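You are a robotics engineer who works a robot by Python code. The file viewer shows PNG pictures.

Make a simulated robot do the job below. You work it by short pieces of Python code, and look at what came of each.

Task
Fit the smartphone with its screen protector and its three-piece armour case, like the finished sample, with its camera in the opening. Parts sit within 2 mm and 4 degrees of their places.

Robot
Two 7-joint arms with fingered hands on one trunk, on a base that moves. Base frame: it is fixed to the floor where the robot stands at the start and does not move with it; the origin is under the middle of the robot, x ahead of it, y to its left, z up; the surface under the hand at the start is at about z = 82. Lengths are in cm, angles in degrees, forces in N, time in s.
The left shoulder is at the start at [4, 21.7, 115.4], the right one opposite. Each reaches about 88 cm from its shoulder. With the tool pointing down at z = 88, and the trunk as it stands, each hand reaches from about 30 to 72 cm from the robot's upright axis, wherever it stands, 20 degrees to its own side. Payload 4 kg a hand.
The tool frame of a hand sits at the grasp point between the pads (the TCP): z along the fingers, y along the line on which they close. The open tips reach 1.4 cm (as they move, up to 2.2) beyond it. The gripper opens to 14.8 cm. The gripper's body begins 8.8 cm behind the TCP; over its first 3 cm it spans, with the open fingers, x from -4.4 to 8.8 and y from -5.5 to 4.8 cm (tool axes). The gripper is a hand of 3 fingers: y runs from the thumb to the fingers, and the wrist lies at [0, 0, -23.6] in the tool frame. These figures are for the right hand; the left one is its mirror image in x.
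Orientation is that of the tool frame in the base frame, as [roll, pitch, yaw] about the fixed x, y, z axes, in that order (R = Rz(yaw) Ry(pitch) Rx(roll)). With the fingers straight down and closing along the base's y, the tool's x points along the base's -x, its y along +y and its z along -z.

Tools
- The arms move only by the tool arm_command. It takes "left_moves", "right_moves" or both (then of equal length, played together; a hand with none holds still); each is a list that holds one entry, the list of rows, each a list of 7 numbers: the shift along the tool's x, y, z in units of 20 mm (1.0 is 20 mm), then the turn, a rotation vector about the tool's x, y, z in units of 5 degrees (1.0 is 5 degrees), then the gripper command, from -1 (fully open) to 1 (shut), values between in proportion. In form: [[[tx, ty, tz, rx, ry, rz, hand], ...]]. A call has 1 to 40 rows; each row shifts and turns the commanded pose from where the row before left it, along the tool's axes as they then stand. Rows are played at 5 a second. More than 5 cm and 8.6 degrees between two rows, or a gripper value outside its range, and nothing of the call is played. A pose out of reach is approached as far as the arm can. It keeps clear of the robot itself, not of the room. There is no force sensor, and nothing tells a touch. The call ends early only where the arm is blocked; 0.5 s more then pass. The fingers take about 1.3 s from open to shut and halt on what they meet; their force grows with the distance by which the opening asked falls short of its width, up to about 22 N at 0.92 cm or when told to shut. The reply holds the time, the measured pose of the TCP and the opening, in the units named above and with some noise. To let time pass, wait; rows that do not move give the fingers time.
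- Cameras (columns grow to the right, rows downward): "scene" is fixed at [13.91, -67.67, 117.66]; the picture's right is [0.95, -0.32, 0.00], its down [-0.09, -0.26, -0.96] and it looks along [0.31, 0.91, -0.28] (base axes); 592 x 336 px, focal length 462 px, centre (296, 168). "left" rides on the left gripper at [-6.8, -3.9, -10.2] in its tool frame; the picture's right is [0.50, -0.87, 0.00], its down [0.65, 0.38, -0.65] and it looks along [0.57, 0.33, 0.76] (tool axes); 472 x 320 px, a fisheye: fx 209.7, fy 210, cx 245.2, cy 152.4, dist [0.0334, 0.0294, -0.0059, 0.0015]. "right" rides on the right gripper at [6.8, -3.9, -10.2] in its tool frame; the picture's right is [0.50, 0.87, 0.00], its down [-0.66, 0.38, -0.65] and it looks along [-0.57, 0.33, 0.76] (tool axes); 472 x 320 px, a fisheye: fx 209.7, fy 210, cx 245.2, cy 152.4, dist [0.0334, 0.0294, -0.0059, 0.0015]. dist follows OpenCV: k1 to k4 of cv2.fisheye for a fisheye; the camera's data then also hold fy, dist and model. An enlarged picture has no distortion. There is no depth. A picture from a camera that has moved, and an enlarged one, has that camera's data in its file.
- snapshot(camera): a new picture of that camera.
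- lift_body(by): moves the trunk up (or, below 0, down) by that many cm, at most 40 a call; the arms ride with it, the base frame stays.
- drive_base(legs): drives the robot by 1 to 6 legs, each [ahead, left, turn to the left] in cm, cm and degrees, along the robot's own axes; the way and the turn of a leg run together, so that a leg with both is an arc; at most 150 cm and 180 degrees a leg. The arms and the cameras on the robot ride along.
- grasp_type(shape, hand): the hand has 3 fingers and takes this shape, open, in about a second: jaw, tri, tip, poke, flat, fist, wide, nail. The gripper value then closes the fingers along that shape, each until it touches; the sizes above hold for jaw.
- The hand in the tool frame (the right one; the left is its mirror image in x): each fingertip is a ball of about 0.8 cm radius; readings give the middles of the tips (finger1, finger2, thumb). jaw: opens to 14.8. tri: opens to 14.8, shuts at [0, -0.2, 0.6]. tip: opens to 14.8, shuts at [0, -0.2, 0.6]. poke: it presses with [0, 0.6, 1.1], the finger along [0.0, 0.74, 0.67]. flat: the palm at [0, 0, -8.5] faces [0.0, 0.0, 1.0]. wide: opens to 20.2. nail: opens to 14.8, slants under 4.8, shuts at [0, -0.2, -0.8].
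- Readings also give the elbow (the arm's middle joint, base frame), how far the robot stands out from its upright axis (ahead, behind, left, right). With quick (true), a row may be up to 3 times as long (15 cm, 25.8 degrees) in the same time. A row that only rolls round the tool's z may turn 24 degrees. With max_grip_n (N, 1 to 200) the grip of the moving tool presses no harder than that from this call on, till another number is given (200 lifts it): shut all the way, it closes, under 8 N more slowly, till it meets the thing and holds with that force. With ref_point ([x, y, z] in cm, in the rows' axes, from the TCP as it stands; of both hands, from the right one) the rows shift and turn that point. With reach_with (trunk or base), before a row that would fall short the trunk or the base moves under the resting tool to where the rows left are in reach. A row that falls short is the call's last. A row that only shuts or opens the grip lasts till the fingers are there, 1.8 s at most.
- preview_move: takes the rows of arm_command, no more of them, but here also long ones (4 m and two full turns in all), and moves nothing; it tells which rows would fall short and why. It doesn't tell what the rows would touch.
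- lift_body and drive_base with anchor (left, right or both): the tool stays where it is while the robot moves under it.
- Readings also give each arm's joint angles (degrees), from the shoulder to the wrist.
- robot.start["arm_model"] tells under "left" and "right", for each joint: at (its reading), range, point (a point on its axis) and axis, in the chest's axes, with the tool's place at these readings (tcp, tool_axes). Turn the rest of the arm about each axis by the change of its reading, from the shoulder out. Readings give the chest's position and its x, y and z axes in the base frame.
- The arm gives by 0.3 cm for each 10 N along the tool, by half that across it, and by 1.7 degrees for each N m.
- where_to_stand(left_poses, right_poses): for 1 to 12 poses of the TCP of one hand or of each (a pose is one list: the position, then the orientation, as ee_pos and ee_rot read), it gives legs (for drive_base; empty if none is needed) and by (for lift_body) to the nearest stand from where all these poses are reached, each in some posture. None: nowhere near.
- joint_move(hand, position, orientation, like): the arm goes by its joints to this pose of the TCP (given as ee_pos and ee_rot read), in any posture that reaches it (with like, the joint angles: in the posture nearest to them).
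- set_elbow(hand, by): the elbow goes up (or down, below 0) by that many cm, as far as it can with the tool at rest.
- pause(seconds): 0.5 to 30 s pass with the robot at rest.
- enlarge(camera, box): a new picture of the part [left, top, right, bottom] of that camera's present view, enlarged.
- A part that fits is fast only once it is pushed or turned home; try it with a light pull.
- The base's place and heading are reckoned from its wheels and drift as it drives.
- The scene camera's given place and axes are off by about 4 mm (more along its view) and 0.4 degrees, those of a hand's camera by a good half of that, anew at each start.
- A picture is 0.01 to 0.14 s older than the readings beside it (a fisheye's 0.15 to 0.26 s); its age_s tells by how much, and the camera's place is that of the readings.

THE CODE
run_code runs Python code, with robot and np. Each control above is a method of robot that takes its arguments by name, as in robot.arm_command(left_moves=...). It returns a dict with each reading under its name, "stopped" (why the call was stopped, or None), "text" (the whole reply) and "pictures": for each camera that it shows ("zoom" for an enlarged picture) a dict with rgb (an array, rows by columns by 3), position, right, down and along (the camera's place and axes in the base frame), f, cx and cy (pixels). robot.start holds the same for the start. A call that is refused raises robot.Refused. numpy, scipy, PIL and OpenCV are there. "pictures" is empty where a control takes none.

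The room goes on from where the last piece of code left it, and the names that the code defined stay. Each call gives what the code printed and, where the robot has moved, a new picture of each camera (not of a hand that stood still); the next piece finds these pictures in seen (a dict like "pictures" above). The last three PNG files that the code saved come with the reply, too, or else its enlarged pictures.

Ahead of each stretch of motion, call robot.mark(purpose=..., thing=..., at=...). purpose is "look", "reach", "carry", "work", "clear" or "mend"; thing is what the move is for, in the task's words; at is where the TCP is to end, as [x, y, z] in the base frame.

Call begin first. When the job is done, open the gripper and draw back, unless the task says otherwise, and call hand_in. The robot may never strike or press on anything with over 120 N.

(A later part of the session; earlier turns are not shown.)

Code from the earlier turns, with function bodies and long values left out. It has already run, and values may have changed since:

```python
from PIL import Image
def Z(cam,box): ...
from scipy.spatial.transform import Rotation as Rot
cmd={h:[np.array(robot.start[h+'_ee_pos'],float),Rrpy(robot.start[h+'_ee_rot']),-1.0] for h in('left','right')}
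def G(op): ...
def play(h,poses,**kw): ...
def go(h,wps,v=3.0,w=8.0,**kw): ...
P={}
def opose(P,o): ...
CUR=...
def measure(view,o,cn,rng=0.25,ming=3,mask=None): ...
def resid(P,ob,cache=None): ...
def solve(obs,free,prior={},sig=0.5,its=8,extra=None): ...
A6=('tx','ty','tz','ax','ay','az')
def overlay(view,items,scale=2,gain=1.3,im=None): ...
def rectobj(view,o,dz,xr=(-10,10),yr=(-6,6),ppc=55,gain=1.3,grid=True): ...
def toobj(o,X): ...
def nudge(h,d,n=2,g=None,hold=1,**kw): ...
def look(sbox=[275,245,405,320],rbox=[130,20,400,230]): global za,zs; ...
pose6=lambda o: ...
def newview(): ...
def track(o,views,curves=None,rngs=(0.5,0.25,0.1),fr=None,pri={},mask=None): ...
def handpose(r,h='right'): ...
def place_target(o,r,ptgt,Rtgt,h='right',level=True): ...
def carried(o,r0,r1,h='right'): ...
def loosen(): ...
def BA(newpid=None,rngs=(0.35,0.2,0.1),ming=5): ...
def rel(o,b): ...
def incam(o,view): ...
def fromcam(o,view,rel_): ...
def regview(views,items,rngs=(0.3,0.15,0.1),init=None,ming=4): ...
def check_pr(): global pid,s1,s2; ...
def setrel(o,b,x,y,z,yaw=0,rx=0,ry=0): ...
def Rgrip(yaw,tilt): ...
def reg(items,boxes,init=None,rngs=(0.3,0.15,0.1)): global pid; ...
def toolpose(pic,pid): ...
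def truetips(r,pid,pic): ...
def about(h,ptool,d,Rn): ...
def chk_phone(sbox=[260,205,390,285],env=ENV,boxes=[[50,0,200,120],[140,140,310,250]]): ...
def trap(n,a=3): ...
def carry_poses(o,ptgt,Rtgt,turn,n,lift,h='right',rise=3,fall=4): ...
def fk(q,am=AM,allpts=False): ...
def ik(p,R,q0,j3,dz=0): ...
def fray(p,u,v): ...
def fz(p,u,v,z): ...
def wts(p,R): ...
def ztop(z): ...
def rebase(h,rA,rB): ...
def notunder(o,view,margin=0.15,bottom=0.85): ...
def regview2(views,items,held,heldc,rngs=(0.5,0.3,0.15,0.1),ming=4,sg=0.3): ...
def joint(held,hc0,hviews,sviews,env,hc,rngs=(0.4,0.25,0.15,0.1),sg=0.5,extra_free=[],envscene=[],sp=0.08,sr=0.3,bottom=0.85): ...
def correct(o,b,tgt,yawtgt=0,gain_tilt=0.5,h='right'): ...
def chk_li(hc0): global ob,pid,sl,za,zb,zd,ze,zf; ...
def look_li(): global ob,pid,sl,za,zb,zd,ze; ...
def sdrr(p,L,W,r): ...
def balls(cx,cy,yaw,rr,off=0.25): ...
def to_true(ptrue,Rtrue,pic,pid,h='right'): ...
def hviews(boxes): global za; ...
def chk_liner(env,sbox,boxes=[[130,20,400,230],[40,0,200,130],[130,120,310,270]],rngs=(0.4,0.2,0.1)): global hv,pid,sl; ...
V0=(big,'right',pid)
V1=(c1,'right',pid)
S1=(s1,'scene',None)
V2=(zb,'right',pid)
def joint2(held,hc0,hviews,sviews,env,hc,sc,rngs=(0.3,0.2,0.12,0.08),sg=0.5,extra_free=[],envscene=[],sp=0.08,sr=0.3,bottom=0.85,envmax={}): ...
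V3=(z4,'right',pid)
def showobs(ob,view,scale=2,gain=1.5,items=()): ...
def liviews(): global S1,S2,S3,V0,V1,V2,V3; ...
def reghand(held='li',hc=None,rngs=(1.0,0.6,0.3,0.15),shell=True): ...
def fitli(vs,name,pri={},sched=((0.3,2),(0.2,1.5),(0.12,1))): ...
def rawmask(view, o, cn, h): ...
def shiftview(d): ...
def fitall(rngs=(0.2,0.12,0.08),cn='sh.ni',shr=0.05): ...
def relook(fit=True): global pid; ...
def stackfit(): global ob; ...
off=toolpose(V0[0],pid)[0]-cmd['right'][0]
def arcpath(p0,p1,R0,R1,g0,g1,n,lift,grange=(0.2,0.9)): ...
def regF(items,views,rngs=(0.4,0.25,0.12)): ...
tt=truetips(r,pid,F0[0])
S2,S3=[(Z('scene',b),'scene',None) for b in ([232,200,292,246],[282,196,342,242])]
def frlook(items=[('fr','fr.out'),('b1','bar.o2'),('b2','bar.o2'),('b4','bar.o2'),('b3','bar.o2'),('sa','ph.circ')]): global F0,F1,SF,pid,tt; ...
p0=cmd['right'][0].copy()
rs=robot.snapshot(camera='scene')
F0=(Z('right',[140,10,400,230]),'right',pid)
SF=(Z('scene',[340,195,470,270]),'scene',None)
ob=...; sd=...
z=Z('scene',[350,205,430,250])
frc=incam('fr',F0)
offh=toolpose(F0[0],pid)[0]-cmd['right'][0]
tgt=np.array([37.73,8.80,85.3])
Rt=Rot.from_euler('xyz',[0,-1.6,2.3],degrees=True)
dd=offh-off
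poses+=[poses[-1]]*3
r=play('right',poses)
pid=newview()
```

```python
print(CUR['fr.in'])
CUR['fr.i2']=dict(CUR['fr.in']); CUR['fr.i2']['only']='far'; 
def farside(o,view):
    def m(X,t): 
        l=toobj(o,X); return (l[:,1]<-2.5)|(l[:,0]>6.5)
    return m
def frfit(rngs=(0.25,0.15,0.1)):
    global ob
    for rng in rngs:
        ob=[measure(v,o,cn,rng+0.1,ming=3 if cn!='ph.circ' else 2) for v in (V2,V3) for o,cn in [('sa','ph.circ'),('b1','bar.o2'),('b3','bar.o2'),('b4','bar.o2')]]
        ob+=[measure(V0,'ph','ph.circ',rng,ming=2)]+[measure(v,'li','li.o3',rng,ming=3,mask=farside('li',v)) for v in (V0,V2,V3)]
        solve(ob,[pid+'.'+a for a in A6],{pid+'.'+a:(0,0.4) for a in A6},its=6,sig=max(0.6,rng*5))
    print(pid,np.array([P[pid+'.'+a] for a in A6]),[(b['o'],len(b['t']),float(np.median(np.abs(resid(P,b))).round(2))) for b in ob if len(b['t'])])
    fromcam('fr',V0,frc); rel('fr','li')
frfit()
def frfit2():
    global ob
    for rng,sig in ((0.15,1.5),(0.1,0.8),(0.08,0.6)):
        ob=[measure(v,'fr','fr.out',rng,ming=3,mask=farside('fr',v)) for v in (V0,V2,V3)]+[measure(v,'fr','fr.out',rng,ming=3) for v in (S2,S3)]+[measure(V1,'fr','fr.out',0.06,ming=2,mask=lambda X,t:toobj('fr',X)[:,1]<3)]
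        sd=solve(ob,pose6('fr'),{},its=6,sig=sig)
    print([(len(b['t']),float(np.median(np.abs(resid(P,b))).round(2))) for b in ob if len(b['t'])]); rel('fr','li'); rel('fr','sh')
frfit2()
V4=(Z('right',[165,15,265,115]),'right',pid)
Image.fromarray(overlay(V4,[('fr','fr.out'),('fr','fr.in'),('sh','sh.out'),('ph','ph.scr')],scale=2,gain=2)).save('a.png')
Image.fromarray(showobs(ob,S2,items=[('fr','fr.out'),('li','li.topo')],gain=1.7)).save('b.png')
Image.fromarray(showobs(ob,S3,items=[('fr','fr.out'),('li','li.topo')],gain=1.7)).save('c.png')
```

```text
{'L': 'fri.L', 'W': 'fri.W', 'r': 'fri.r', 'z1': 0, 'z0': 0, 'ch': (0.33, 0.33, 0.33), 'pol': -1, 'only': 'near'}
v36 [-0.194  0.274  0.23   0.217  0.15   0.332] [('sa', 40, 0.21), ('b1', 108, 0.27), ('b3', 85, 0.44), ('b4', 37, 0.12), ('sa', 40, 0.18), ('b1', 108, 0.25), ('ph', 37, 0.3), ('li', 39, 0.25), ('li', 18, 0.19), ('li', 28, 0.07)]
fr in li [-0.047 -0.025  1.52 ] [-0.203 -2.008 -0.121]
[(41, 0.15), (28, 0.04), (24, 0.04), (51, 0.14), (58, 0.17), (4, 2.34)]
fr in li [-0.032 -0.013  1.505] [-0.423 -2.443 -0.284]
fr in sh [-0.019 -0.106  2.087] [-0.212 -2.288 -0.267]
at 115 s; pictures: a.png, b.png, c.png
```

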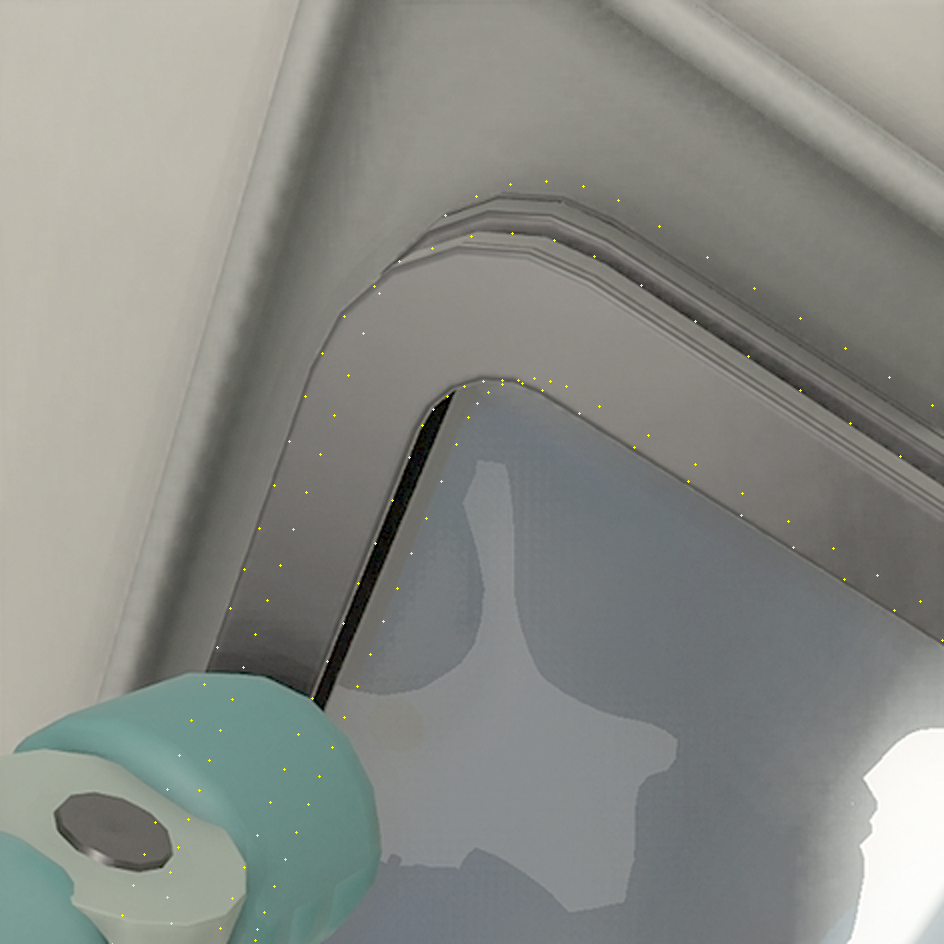

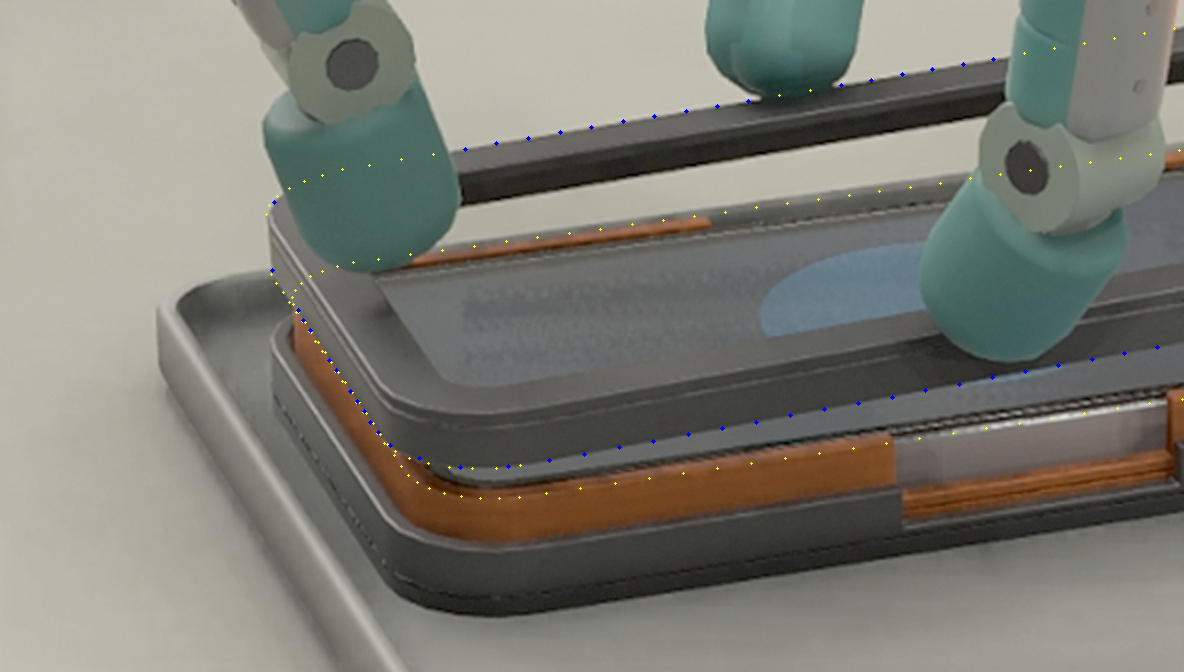

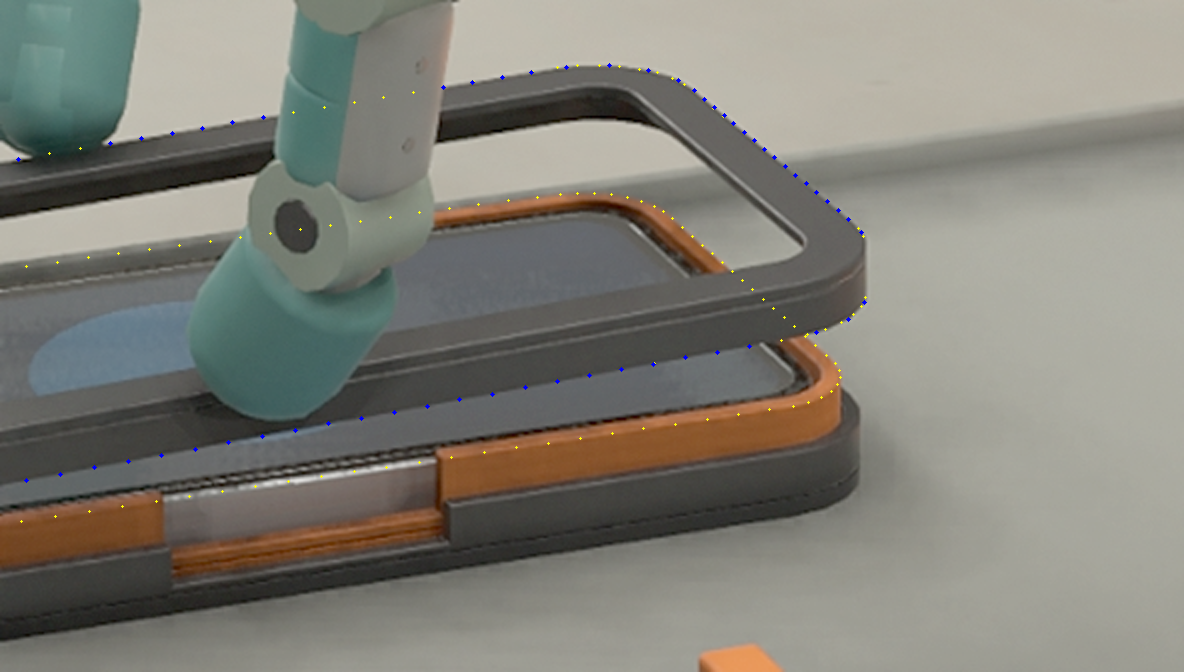

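```python
frc=incam('fr',V0)
p,R=opose(P,'fr'); D=Rot.from_euler('zy',[0.28,0.5],degrees=True)
pt=p+np.array([0.0,0.01,-0.85]); pc=pt+D.apply(cmd['right'][0]-p); Rc=D*cmd['right'][1]
print(pc-cmd['right'][0])
r=go('right',[(pc,Rc,None,4),(None,None,None,3)])
def frlook2():
    global pid,V4
    old=pid; pid=newview()
    for a in A6: P[pid+'.'+a]=P[old+'.'+a]
    liviews(); V4=(Z('right',[165,15,265,115]),'right',pid)
    frfit(); frfit2()
    Image.fromarray(overlay(V4,[],scale=2,gain=2)).save('a.png')
    Image.fromarray(overlay(S2,[('fr','fr.out')],scale=2,gain=1.8)).save('b.png')
    Image.fromarray(overlay(S3,[('fr','fr.out')],scale=2,gain=1.8)).save('c.png')
frlook2()
```

```text
[ 0.006 -0.004 -0.824]
right t 118.3 stopped None pos [35.08, 8.94, 85.87] rot [-178.2, 0.2, 92.6] err [ 0.31 -0.38  0.34] [-0.3  0.2  0.5] open 7.47 
  tips [[4.21, 2.17, 0.66], [-4.32, 1.96, 0.58], [-0.01, -4.24, 0.53]] J [97.5, 24.0, -111.2, 119.5, -115.5, 83.4, -90.5]
v37 [-0.347  0.134  0.216  0.157  0.024  0.251] [('sa', 40, 0.26), ('b1', 108, 0.28), ('b3', 65, 0.36), ('b4', 27, 0.22), ('sa', 40, 0.18), ('b1', 108, 0.2), ('ph', 36, 0.14), ('li', 21, 0.78), ('li', 20, 0.6), ('li', 26, 0.63)]
fr in li [0.094 0.025 0.627] [-0.459 -1.855  0.164]
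[(42, 0.14), (29, 0.1), (25, 0.22), (32, 0.78), (32, 0.85)]
fr in li [-0.048  0.032  0.624] [-0.447 -0.003  0.611]
fr in sh [-0.037 -0.058  1.205] [-0.234  0.148  0.637]
at 121 s; pictures: scene, right, a.png, b.png, c.png
```

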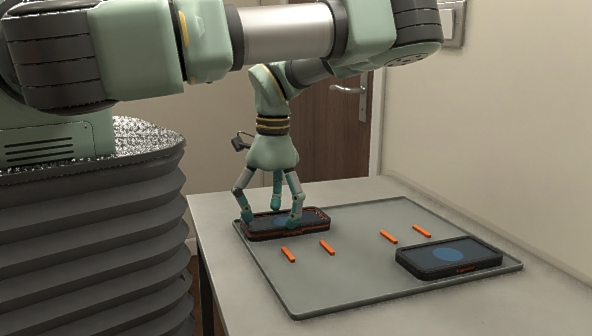

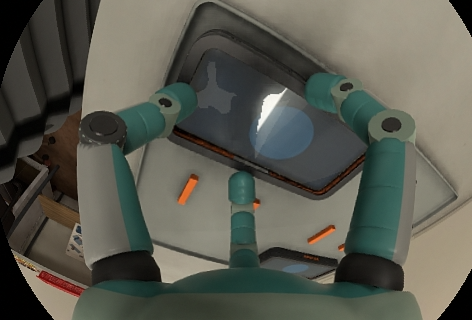

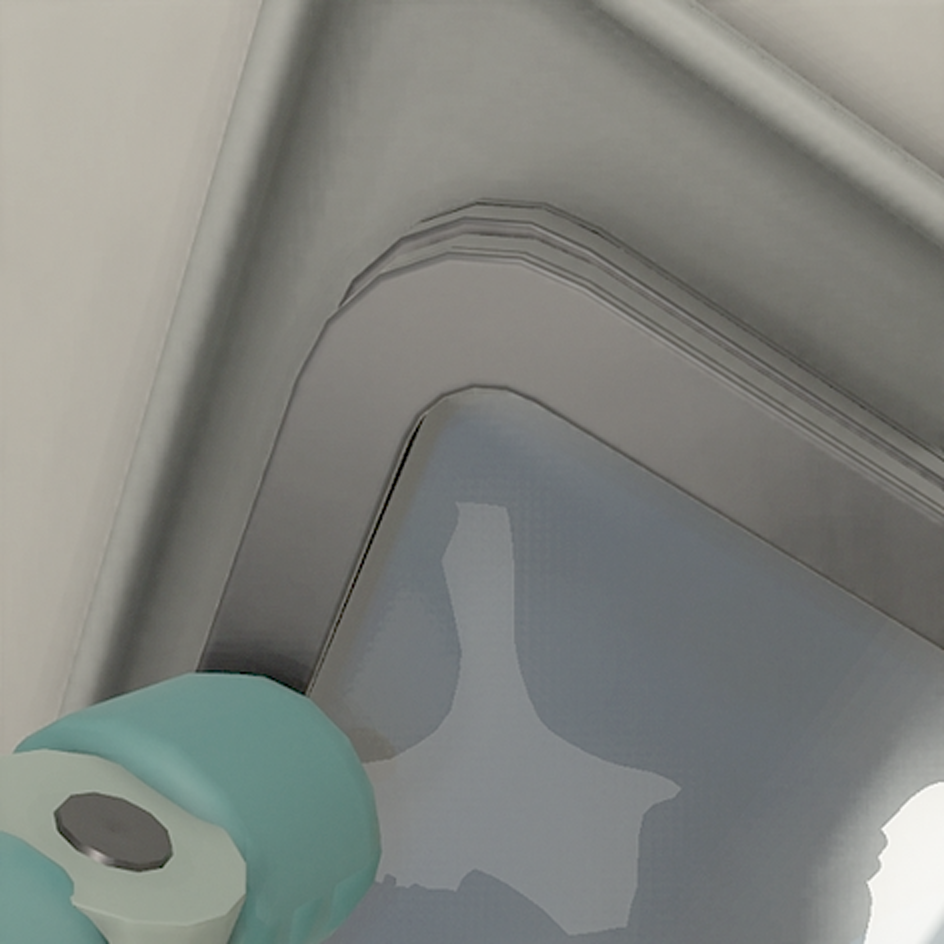

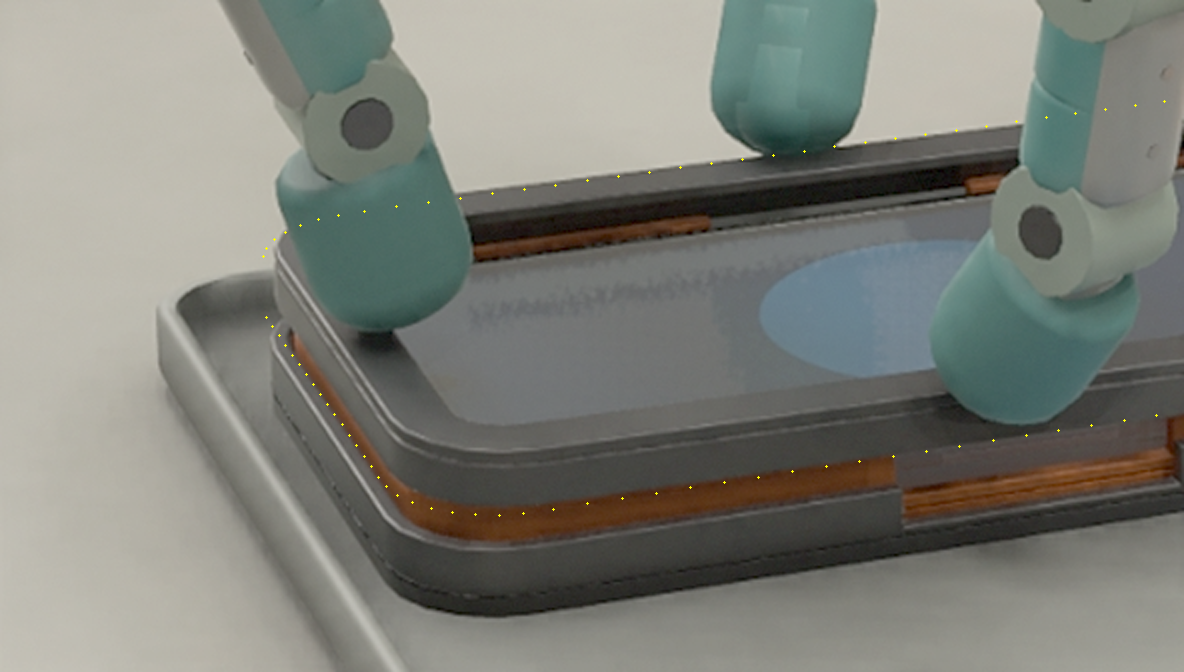

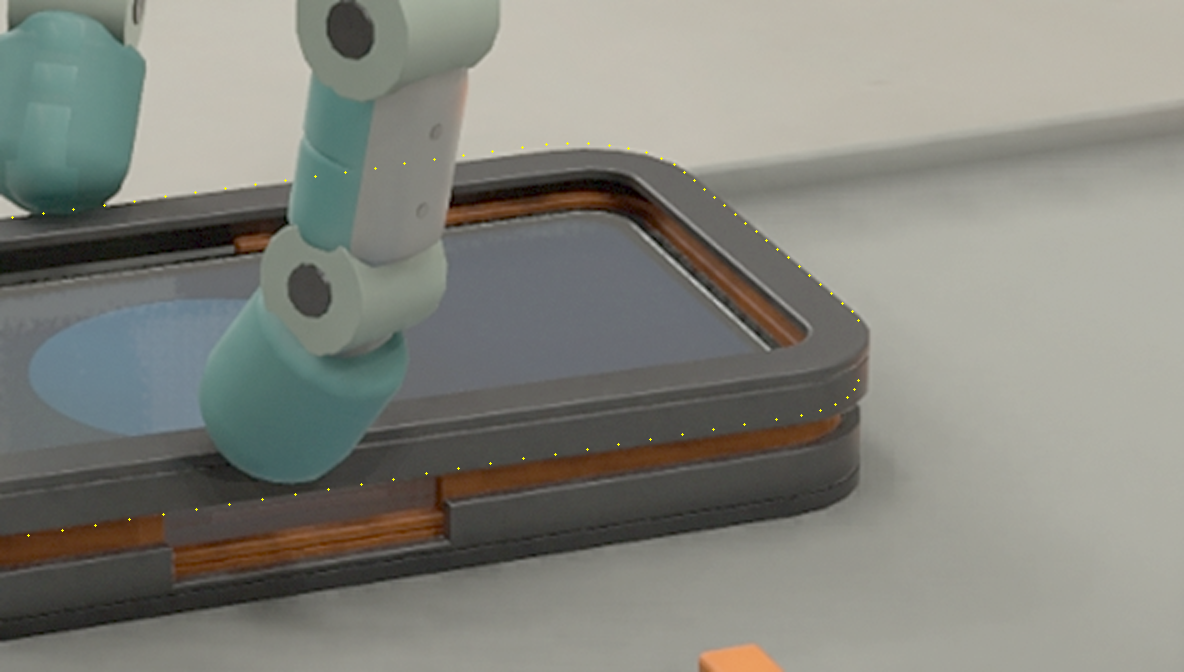

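```python
p0=cmd['right'][0].copy()
r=go('right',[(p0+[-0.22,-0.02,0],None,None,1),(None,None,None,1),(p0+[-0.24,-0.02,-0.42],None,None,3),(None,None,None,3)])
setrel('fr','li',0,0,0.25,0,0,0)
old=pid; pid=newview()
for a in A6: P[pid+'.'+a]=P[old+'.'+a]
liviews(); V4=(Z('right',[165,15,265,115]),'right',pid)
Image.fromarray(overlay(V4,[],scale=2,gain=2)).save('a.png')
Image.fromarray(overlay(S2,[],scale=2,gain=1.8)).save('b.png')
Image.fromarray(overlay(S3,[],scale=2,gain=1.8)).save('c.png')
```

```text
right t 124.8 stopped None pos [34.82, 8.92, 85.66] rot [-178.7, 0.0, 92.5] err [ 0.29 -0.38  0.55] [-0.1 -0.3  0.4] open 7.46 
  tips [[4.23, 1.98, 0.66], [-4.28, 1.88, 0.58], [-0.01, -4.24, 0.53]] J [97.3, 23.8, -111.3, 120.0, -116.4, 83.3, -89.5]
at 128 s; pictures: scene, a.png, b.png, c.png
```

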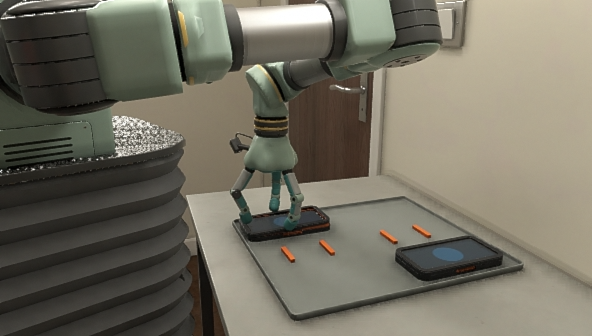

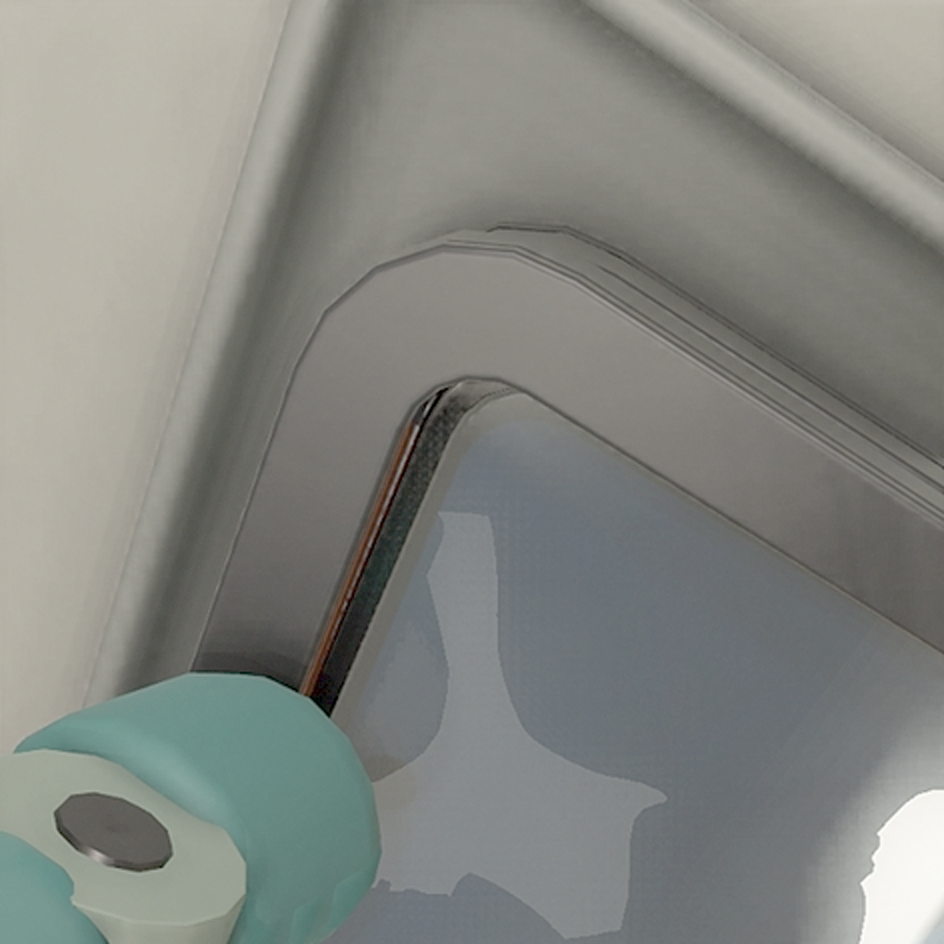

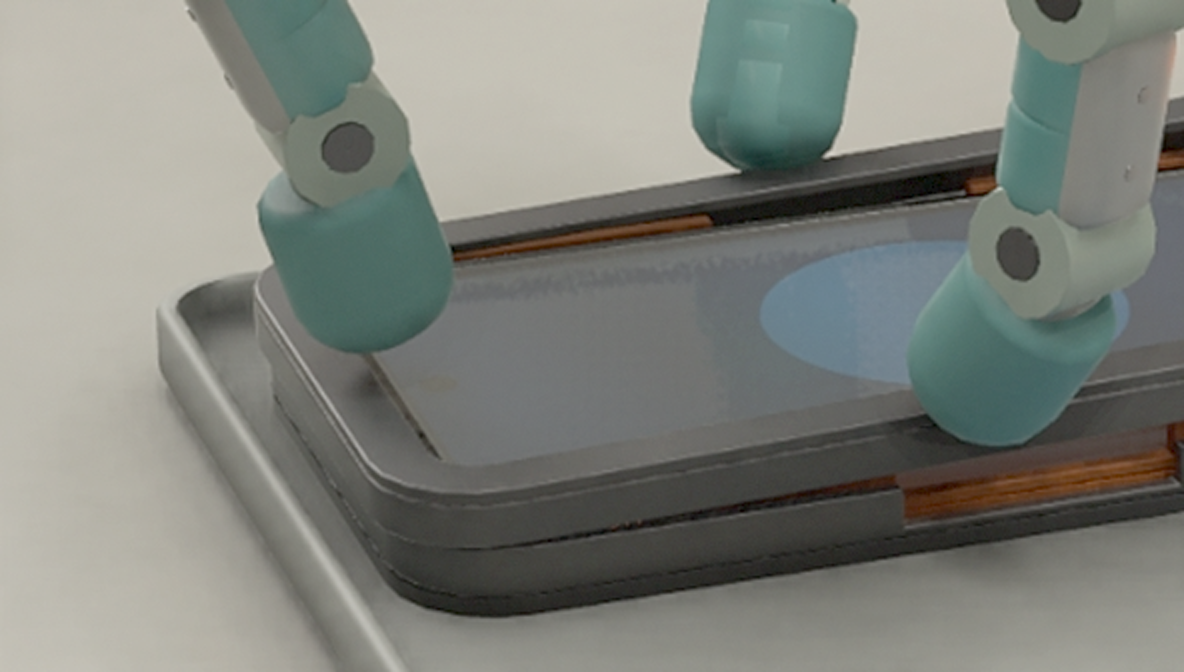

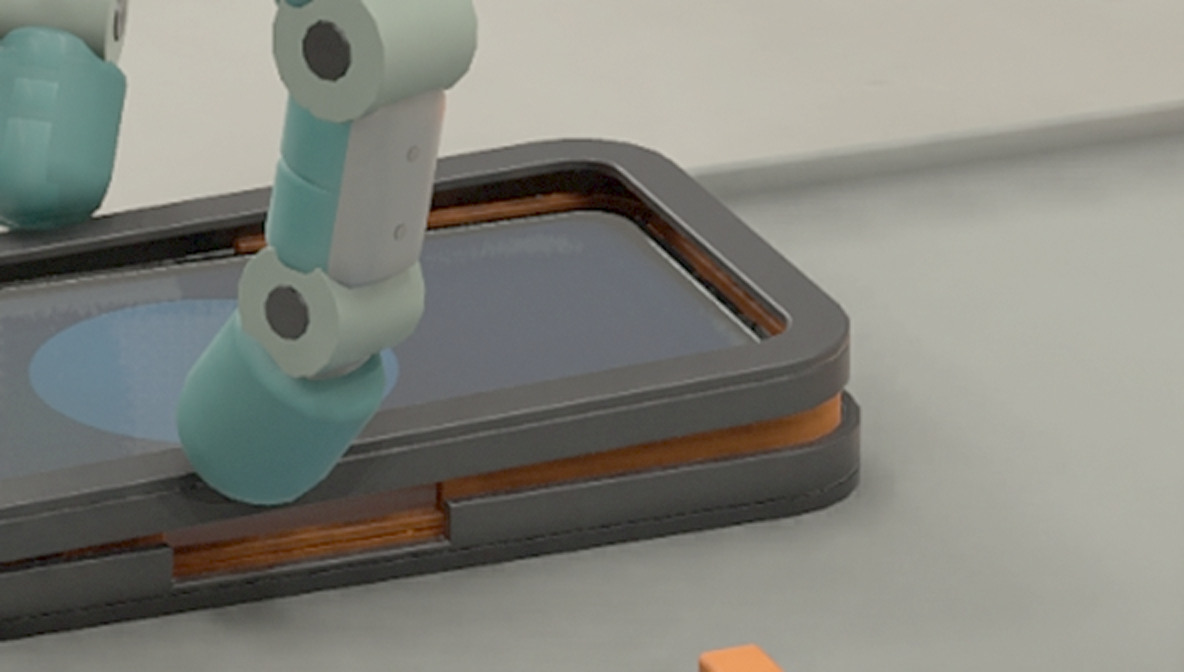

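```python
p0=cmd['right'][0].copy()
r=go('right',[(p0+[0.04,0,0.14],None,None,1),(p0+[0.2,0.01,0.14],None,None,2),(None,None,None,1),(p0+[0.2,0.01,-0.22],None,None,2),(None,None,None,3)])
old=pid; pid=newview()
for a in A6: P[pid+'.'+a]=P[old+'.'+a]
liviews(); V4=(Z('right',[165,15,265,115]),'right',pid)
Image.fromarray(overlay(V4,[],scale=2,gain=2)).save('a.png')
Image.fromarray(overlay(S2,[],scale=2,gain=1.8)).save('b.png')
Image.fromarray(overlay(S3,[],scale=2,gain=1.8)).save('c.png')
```

```text
right t 131.5 stopped None pos [35.1, 8.96, 85.65] rot [-178.7, 0.0, 92.5] err [ 0.37 -0.35  0.76] [-0.1 -0.3  0.4] open 7.37 
  tips [[4.31, 1.9, 0.61], [-4.32, 1.77, 0.6], [-0.01, -4.24, 0.53]] J [97.3, 23.9, -111.4, 119.6, -116.1, 83.2, -90.0]
at 134 s; pictures: scene, a.png, b.png, c.png
```

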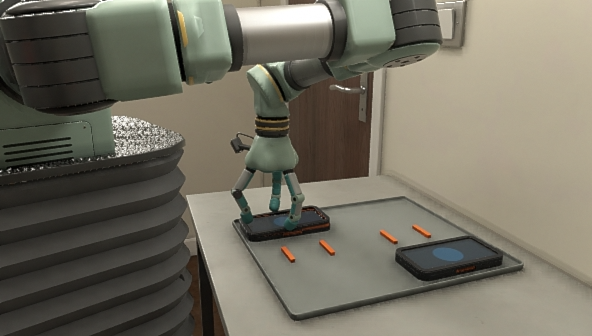

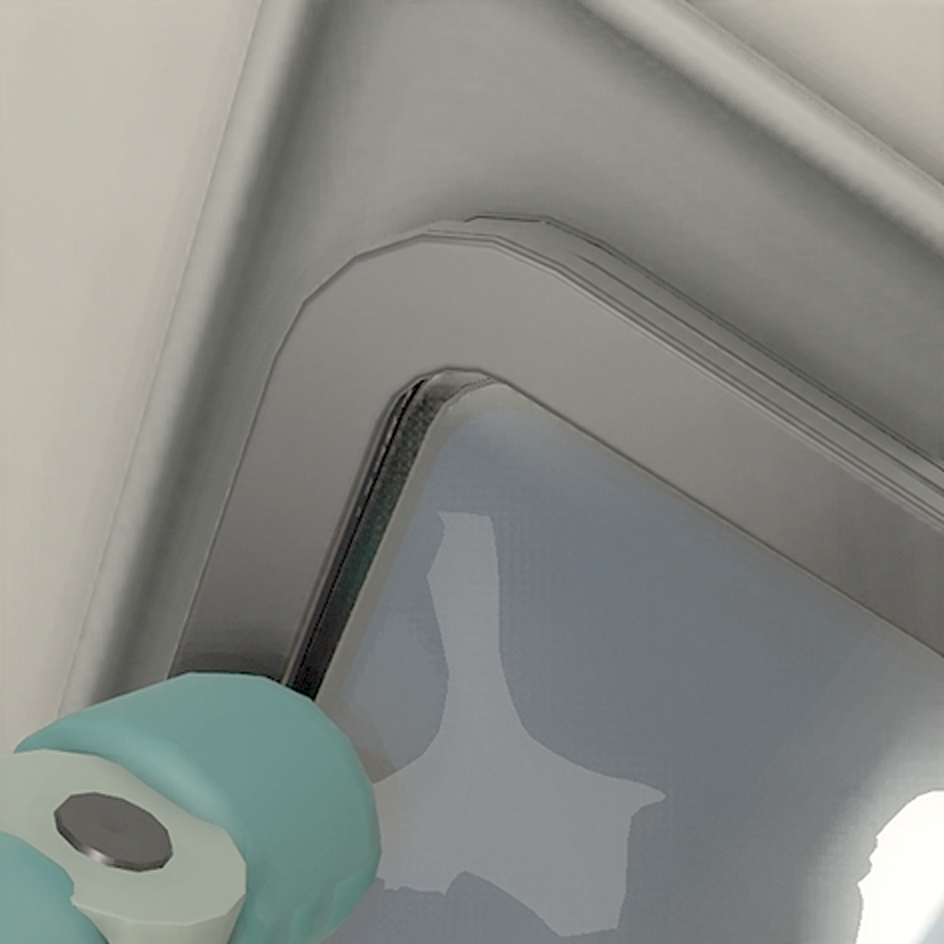

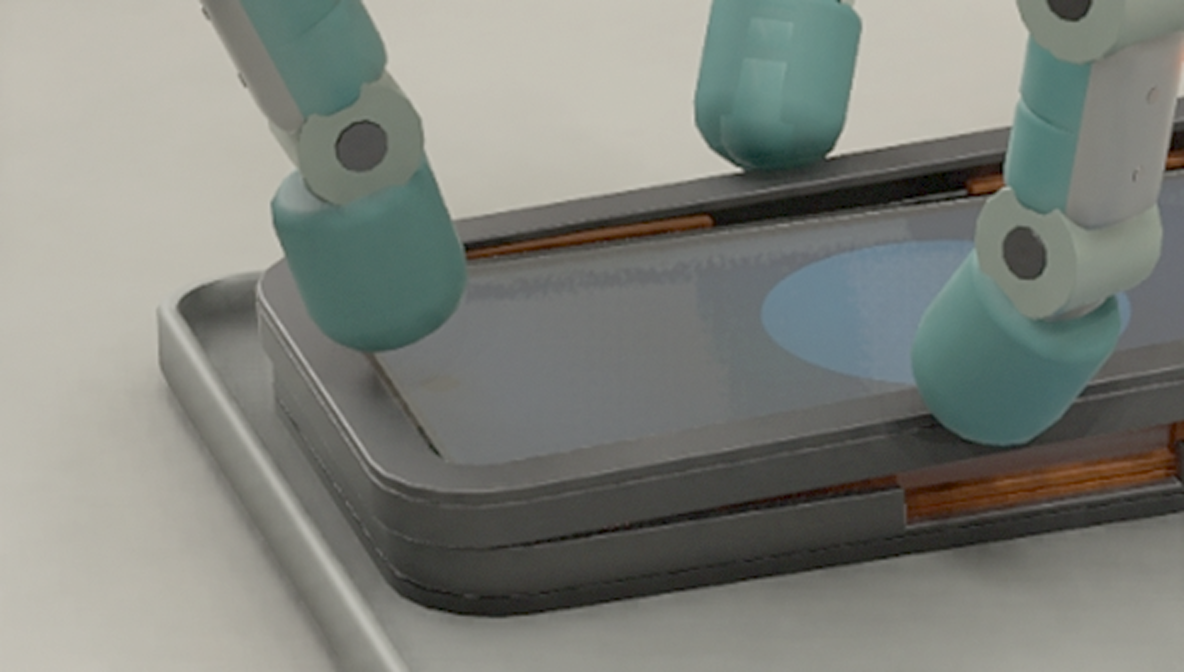

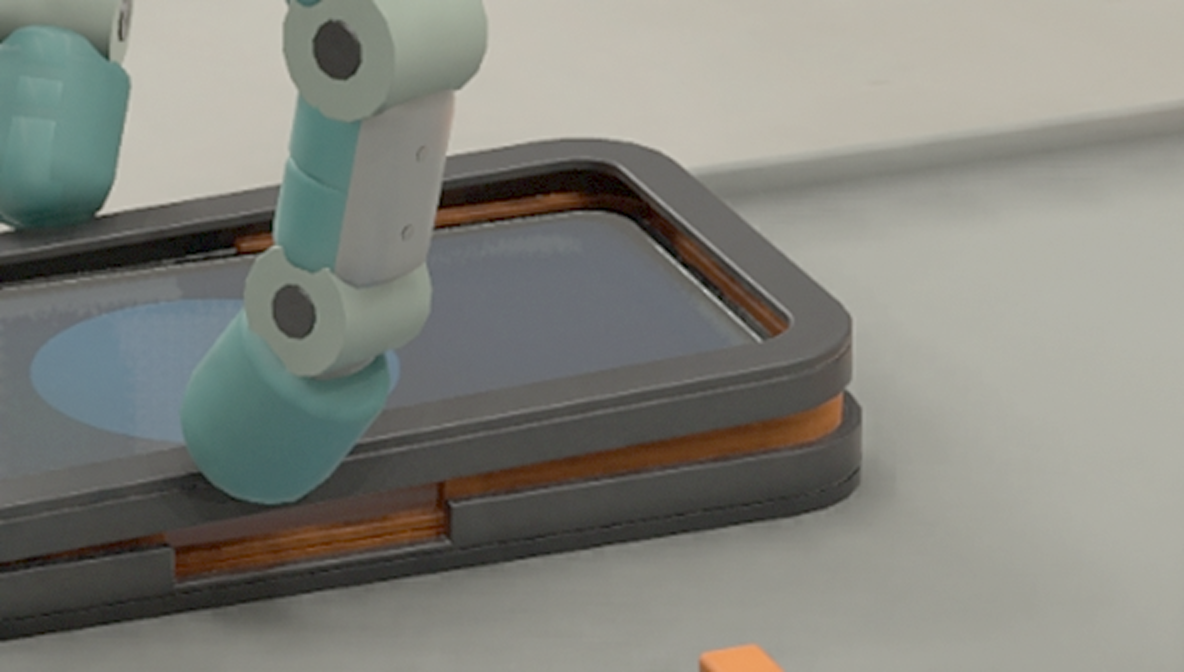

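```python
robot.mark(purpose='mend',thing='front frame, far skirt resting on the liner',at=[35.2,8.95,85.8])
p0=cmd['right'][0].copy()
r=go('right',[(p0+[0.0,0,0.6],None,None,2),(p0+[0.1,0.0,0.6],None,None,1),(None,None,None,3)])
def look3():
    global pid,V4
    old=pid; pid=newview()
    for a in A6: P[pid+'.'+a]=P[old+'.'+a]
    liviews(); V4=(Z('right',[165,15,265,115]),'right',pid)
    Image.fromarray(overlay(V4,[],scale=2,gain=2)).save('a.png')
    Image.fromarray(overlay(S2,[],scale=2,gain=1.8)).save('b.png')
    Image.fromarray(overlay(S3,[],scale=2,gain=1.8)).save('c.png')
look3()
```

```text
right t 136.1 stopped None pos [35.16, 8.96, 85.66] rot [-178.3, 0.1, 92.4] err [ 0.33 -0.35  0.17] [-0.2  0.1  0.3] open 7.38 
  tips [[4.34, 1.97, 0.61], [-4.31, 1.89, 0.59], [-0.01, -4.24, 0.53]] J [97.4, 24.0, -111.3, 119.4, -115.6, 83.3, -90.5]
at 139 s; pictures: scene, a.png, b.png, c.png
```

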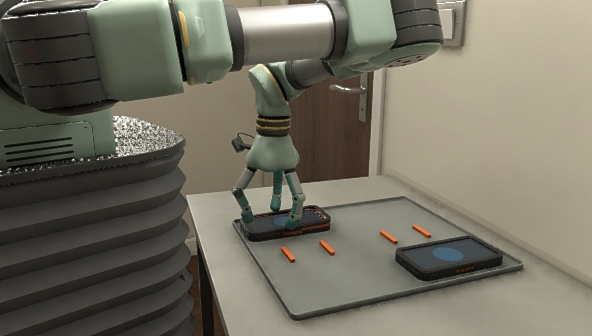

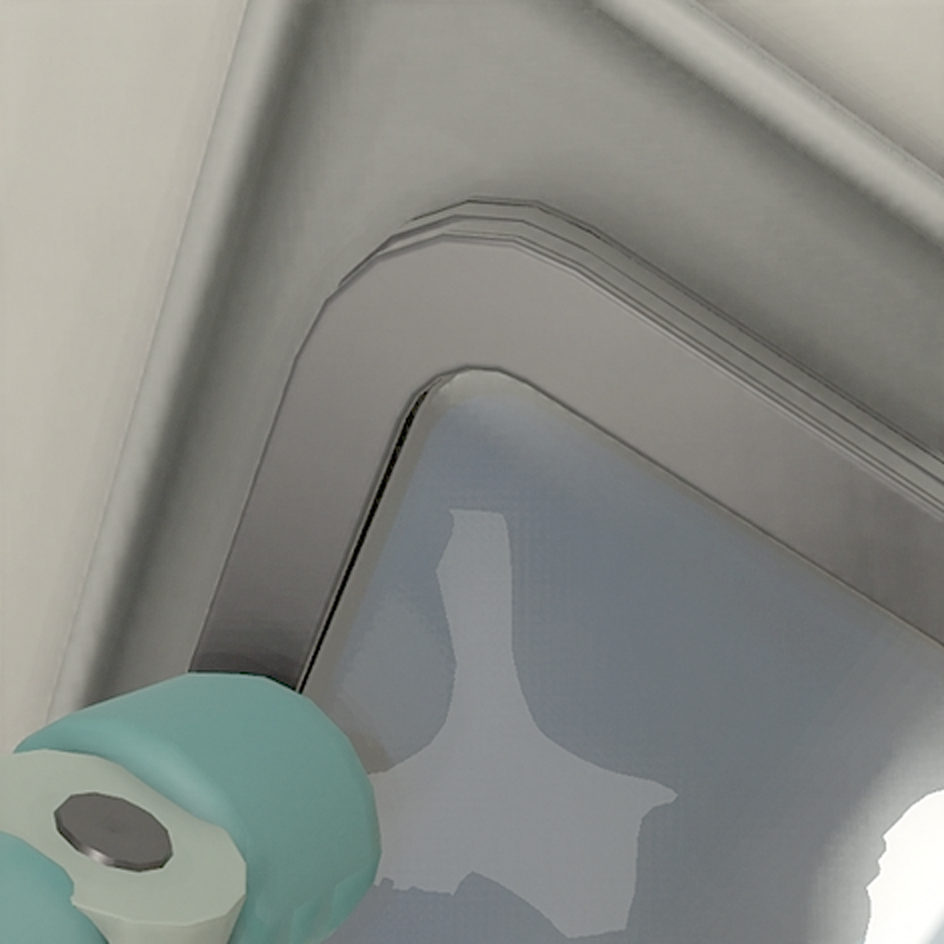

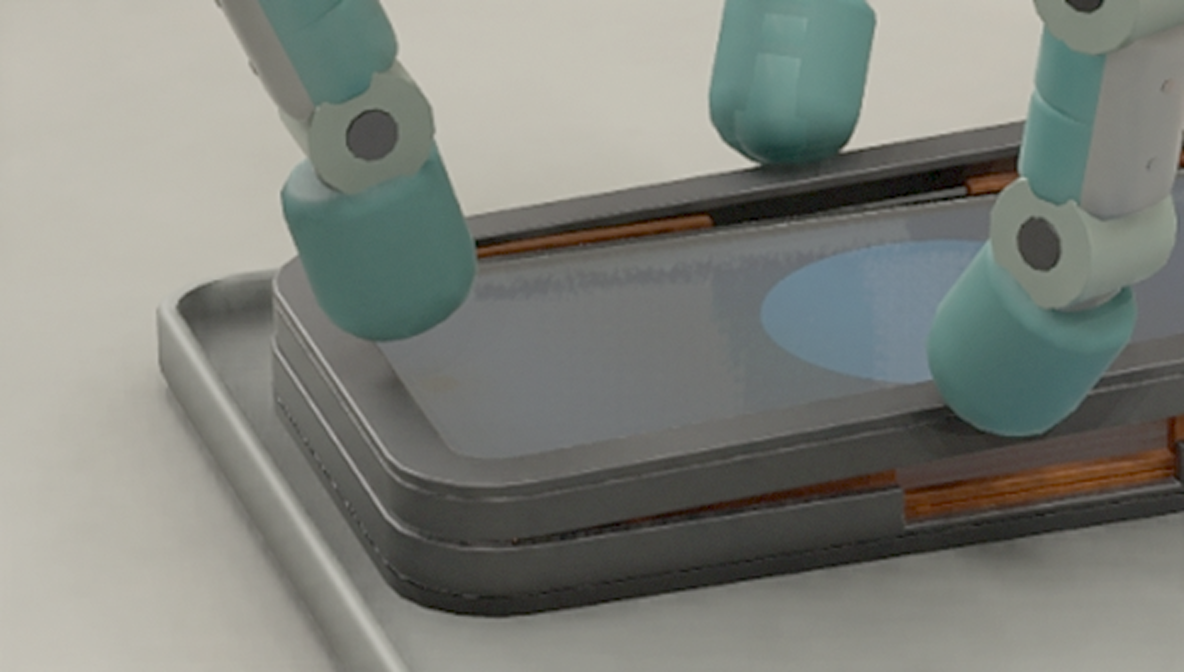

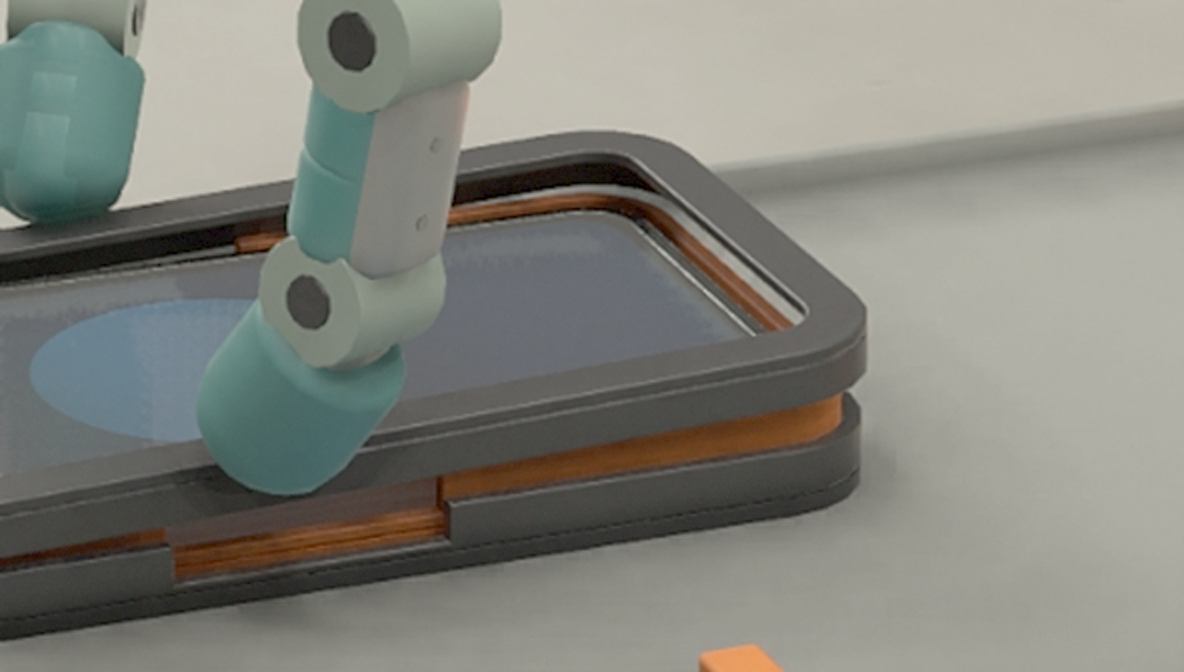

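```python
robot.mark(purpose='carry',thing='front frame down onto the shell',at=[35.2,8.95,85.25])
p0=cmd['right'][0].copy()
r=go('right',[(p0+[0.04,0,-0.62],None,None,4),(None,None,None,3)])
look3()
```

```text
right t 140.9 stopped None pos [35.1, 8.98, 85.34] rot [-178.7, 0.2, 92.4] err [ 0.23 -0.33  0.47] [-0.3 -0.3  0.3] open 7.38 
  tips [[4.36, 1.89, 0.59], [-4.31, 1.89, 0.59], [-0.01, -4.24, 0.53]] J [97.1, 24.0, -111.6, 119.4, -116.3, 83.0, -90.2]
at 144 s; pictures: scene, right, a.png, b.png, c.png
```

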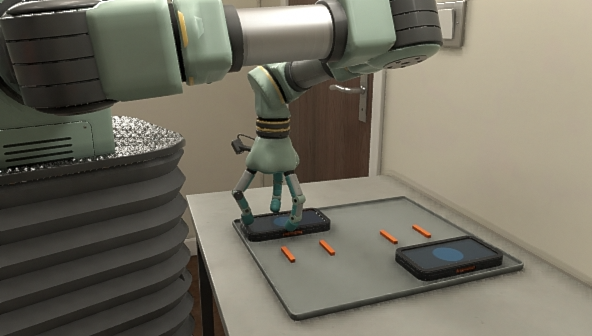

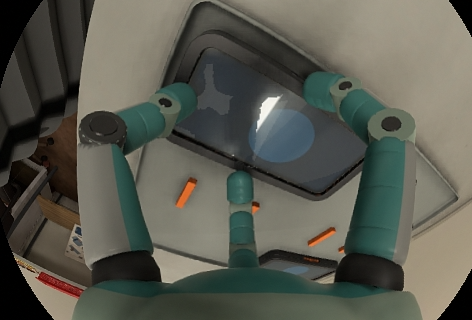

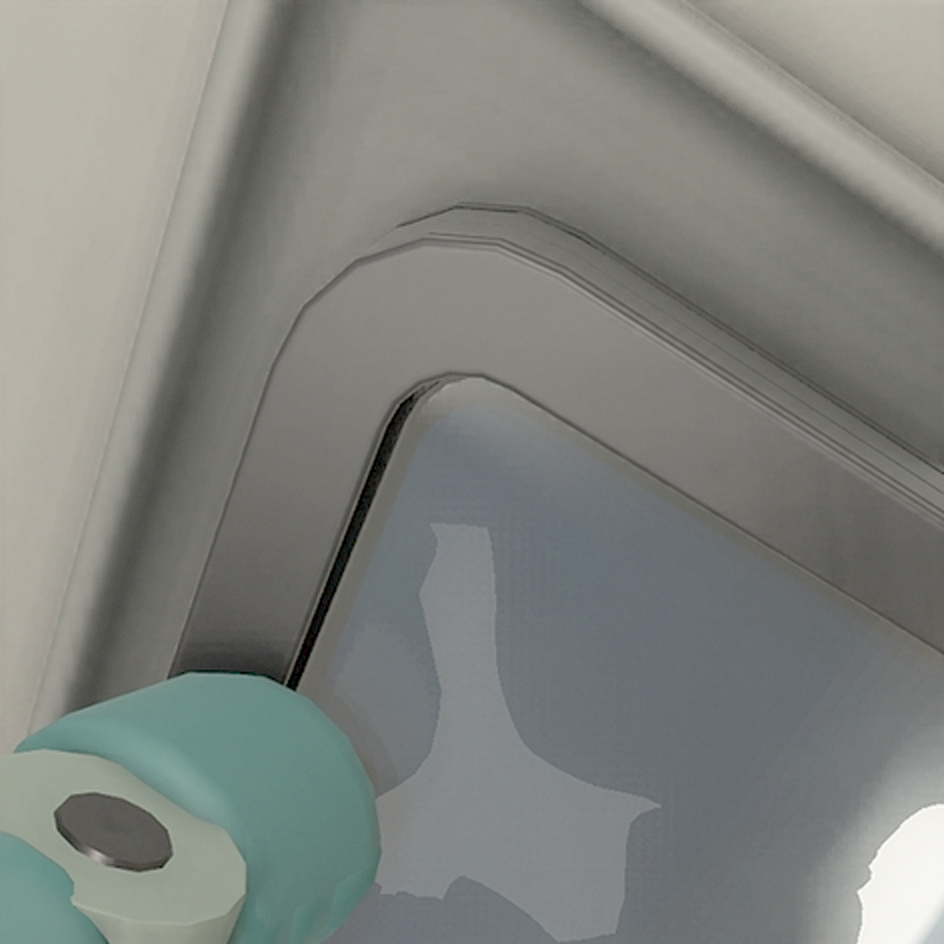

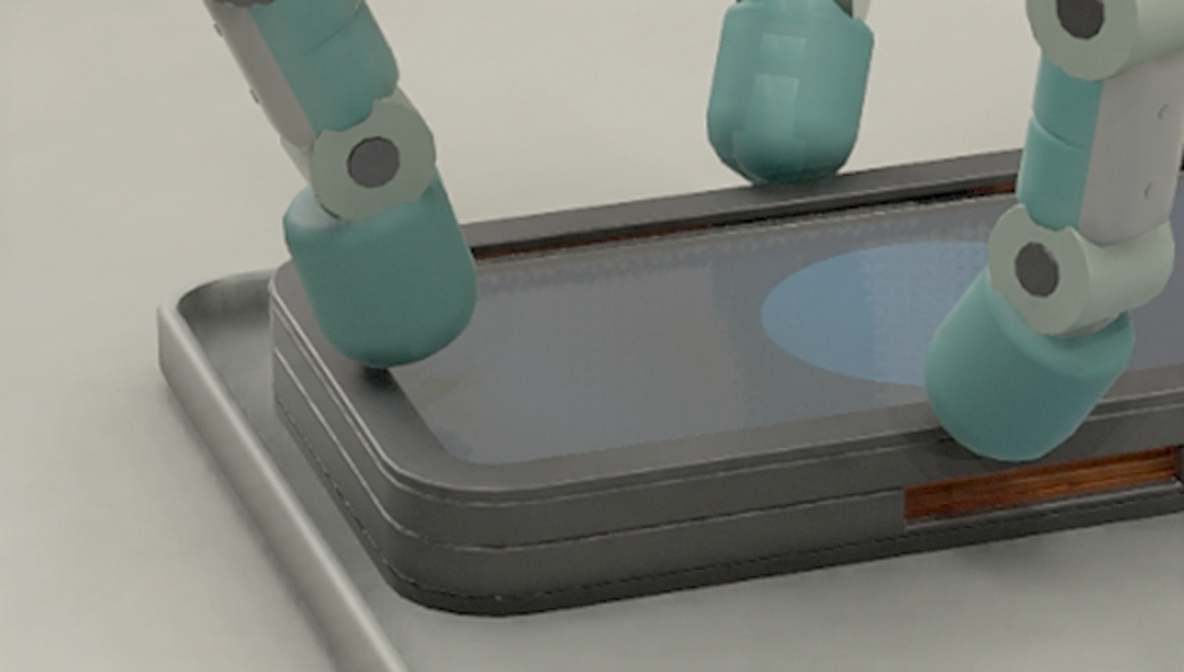

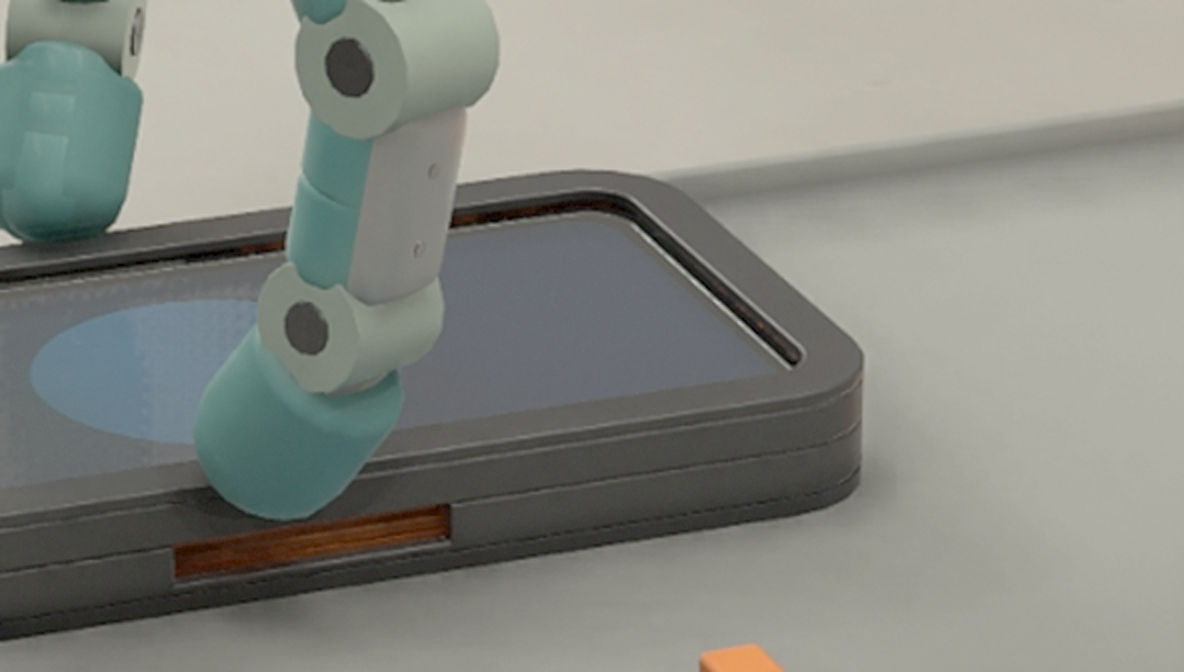

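```python
S2a,S3a=S2,S3
robot.mark(purpose='work',thing='front frame, pressed home',at=[35.1,8.98,85.2])
p0=cmd['right'][0].copy()
r=go('right',[(p0+[0,0,-0.75],None,None,3),(None,None,None,3)])
look3()
```

```text
right t 145.7 stopped None pos [35.16, 9.04, 85.17] rot [-179.3, 0.0, 92.4] err [ 0.29 -0.27  1.05] [-0.  -0.9  0.3] open 7.37 
  tips [[4.23, 1.89, 0.47], [-4.42, 1.8, 0.45], [-0.01, -4.24, 0.53]] J [96.9, 23.7, -111.8, 119.2, -117.2, 82.9, -89.6]
at 146 s; pictures: scene, a.png, b.png, c.png
```

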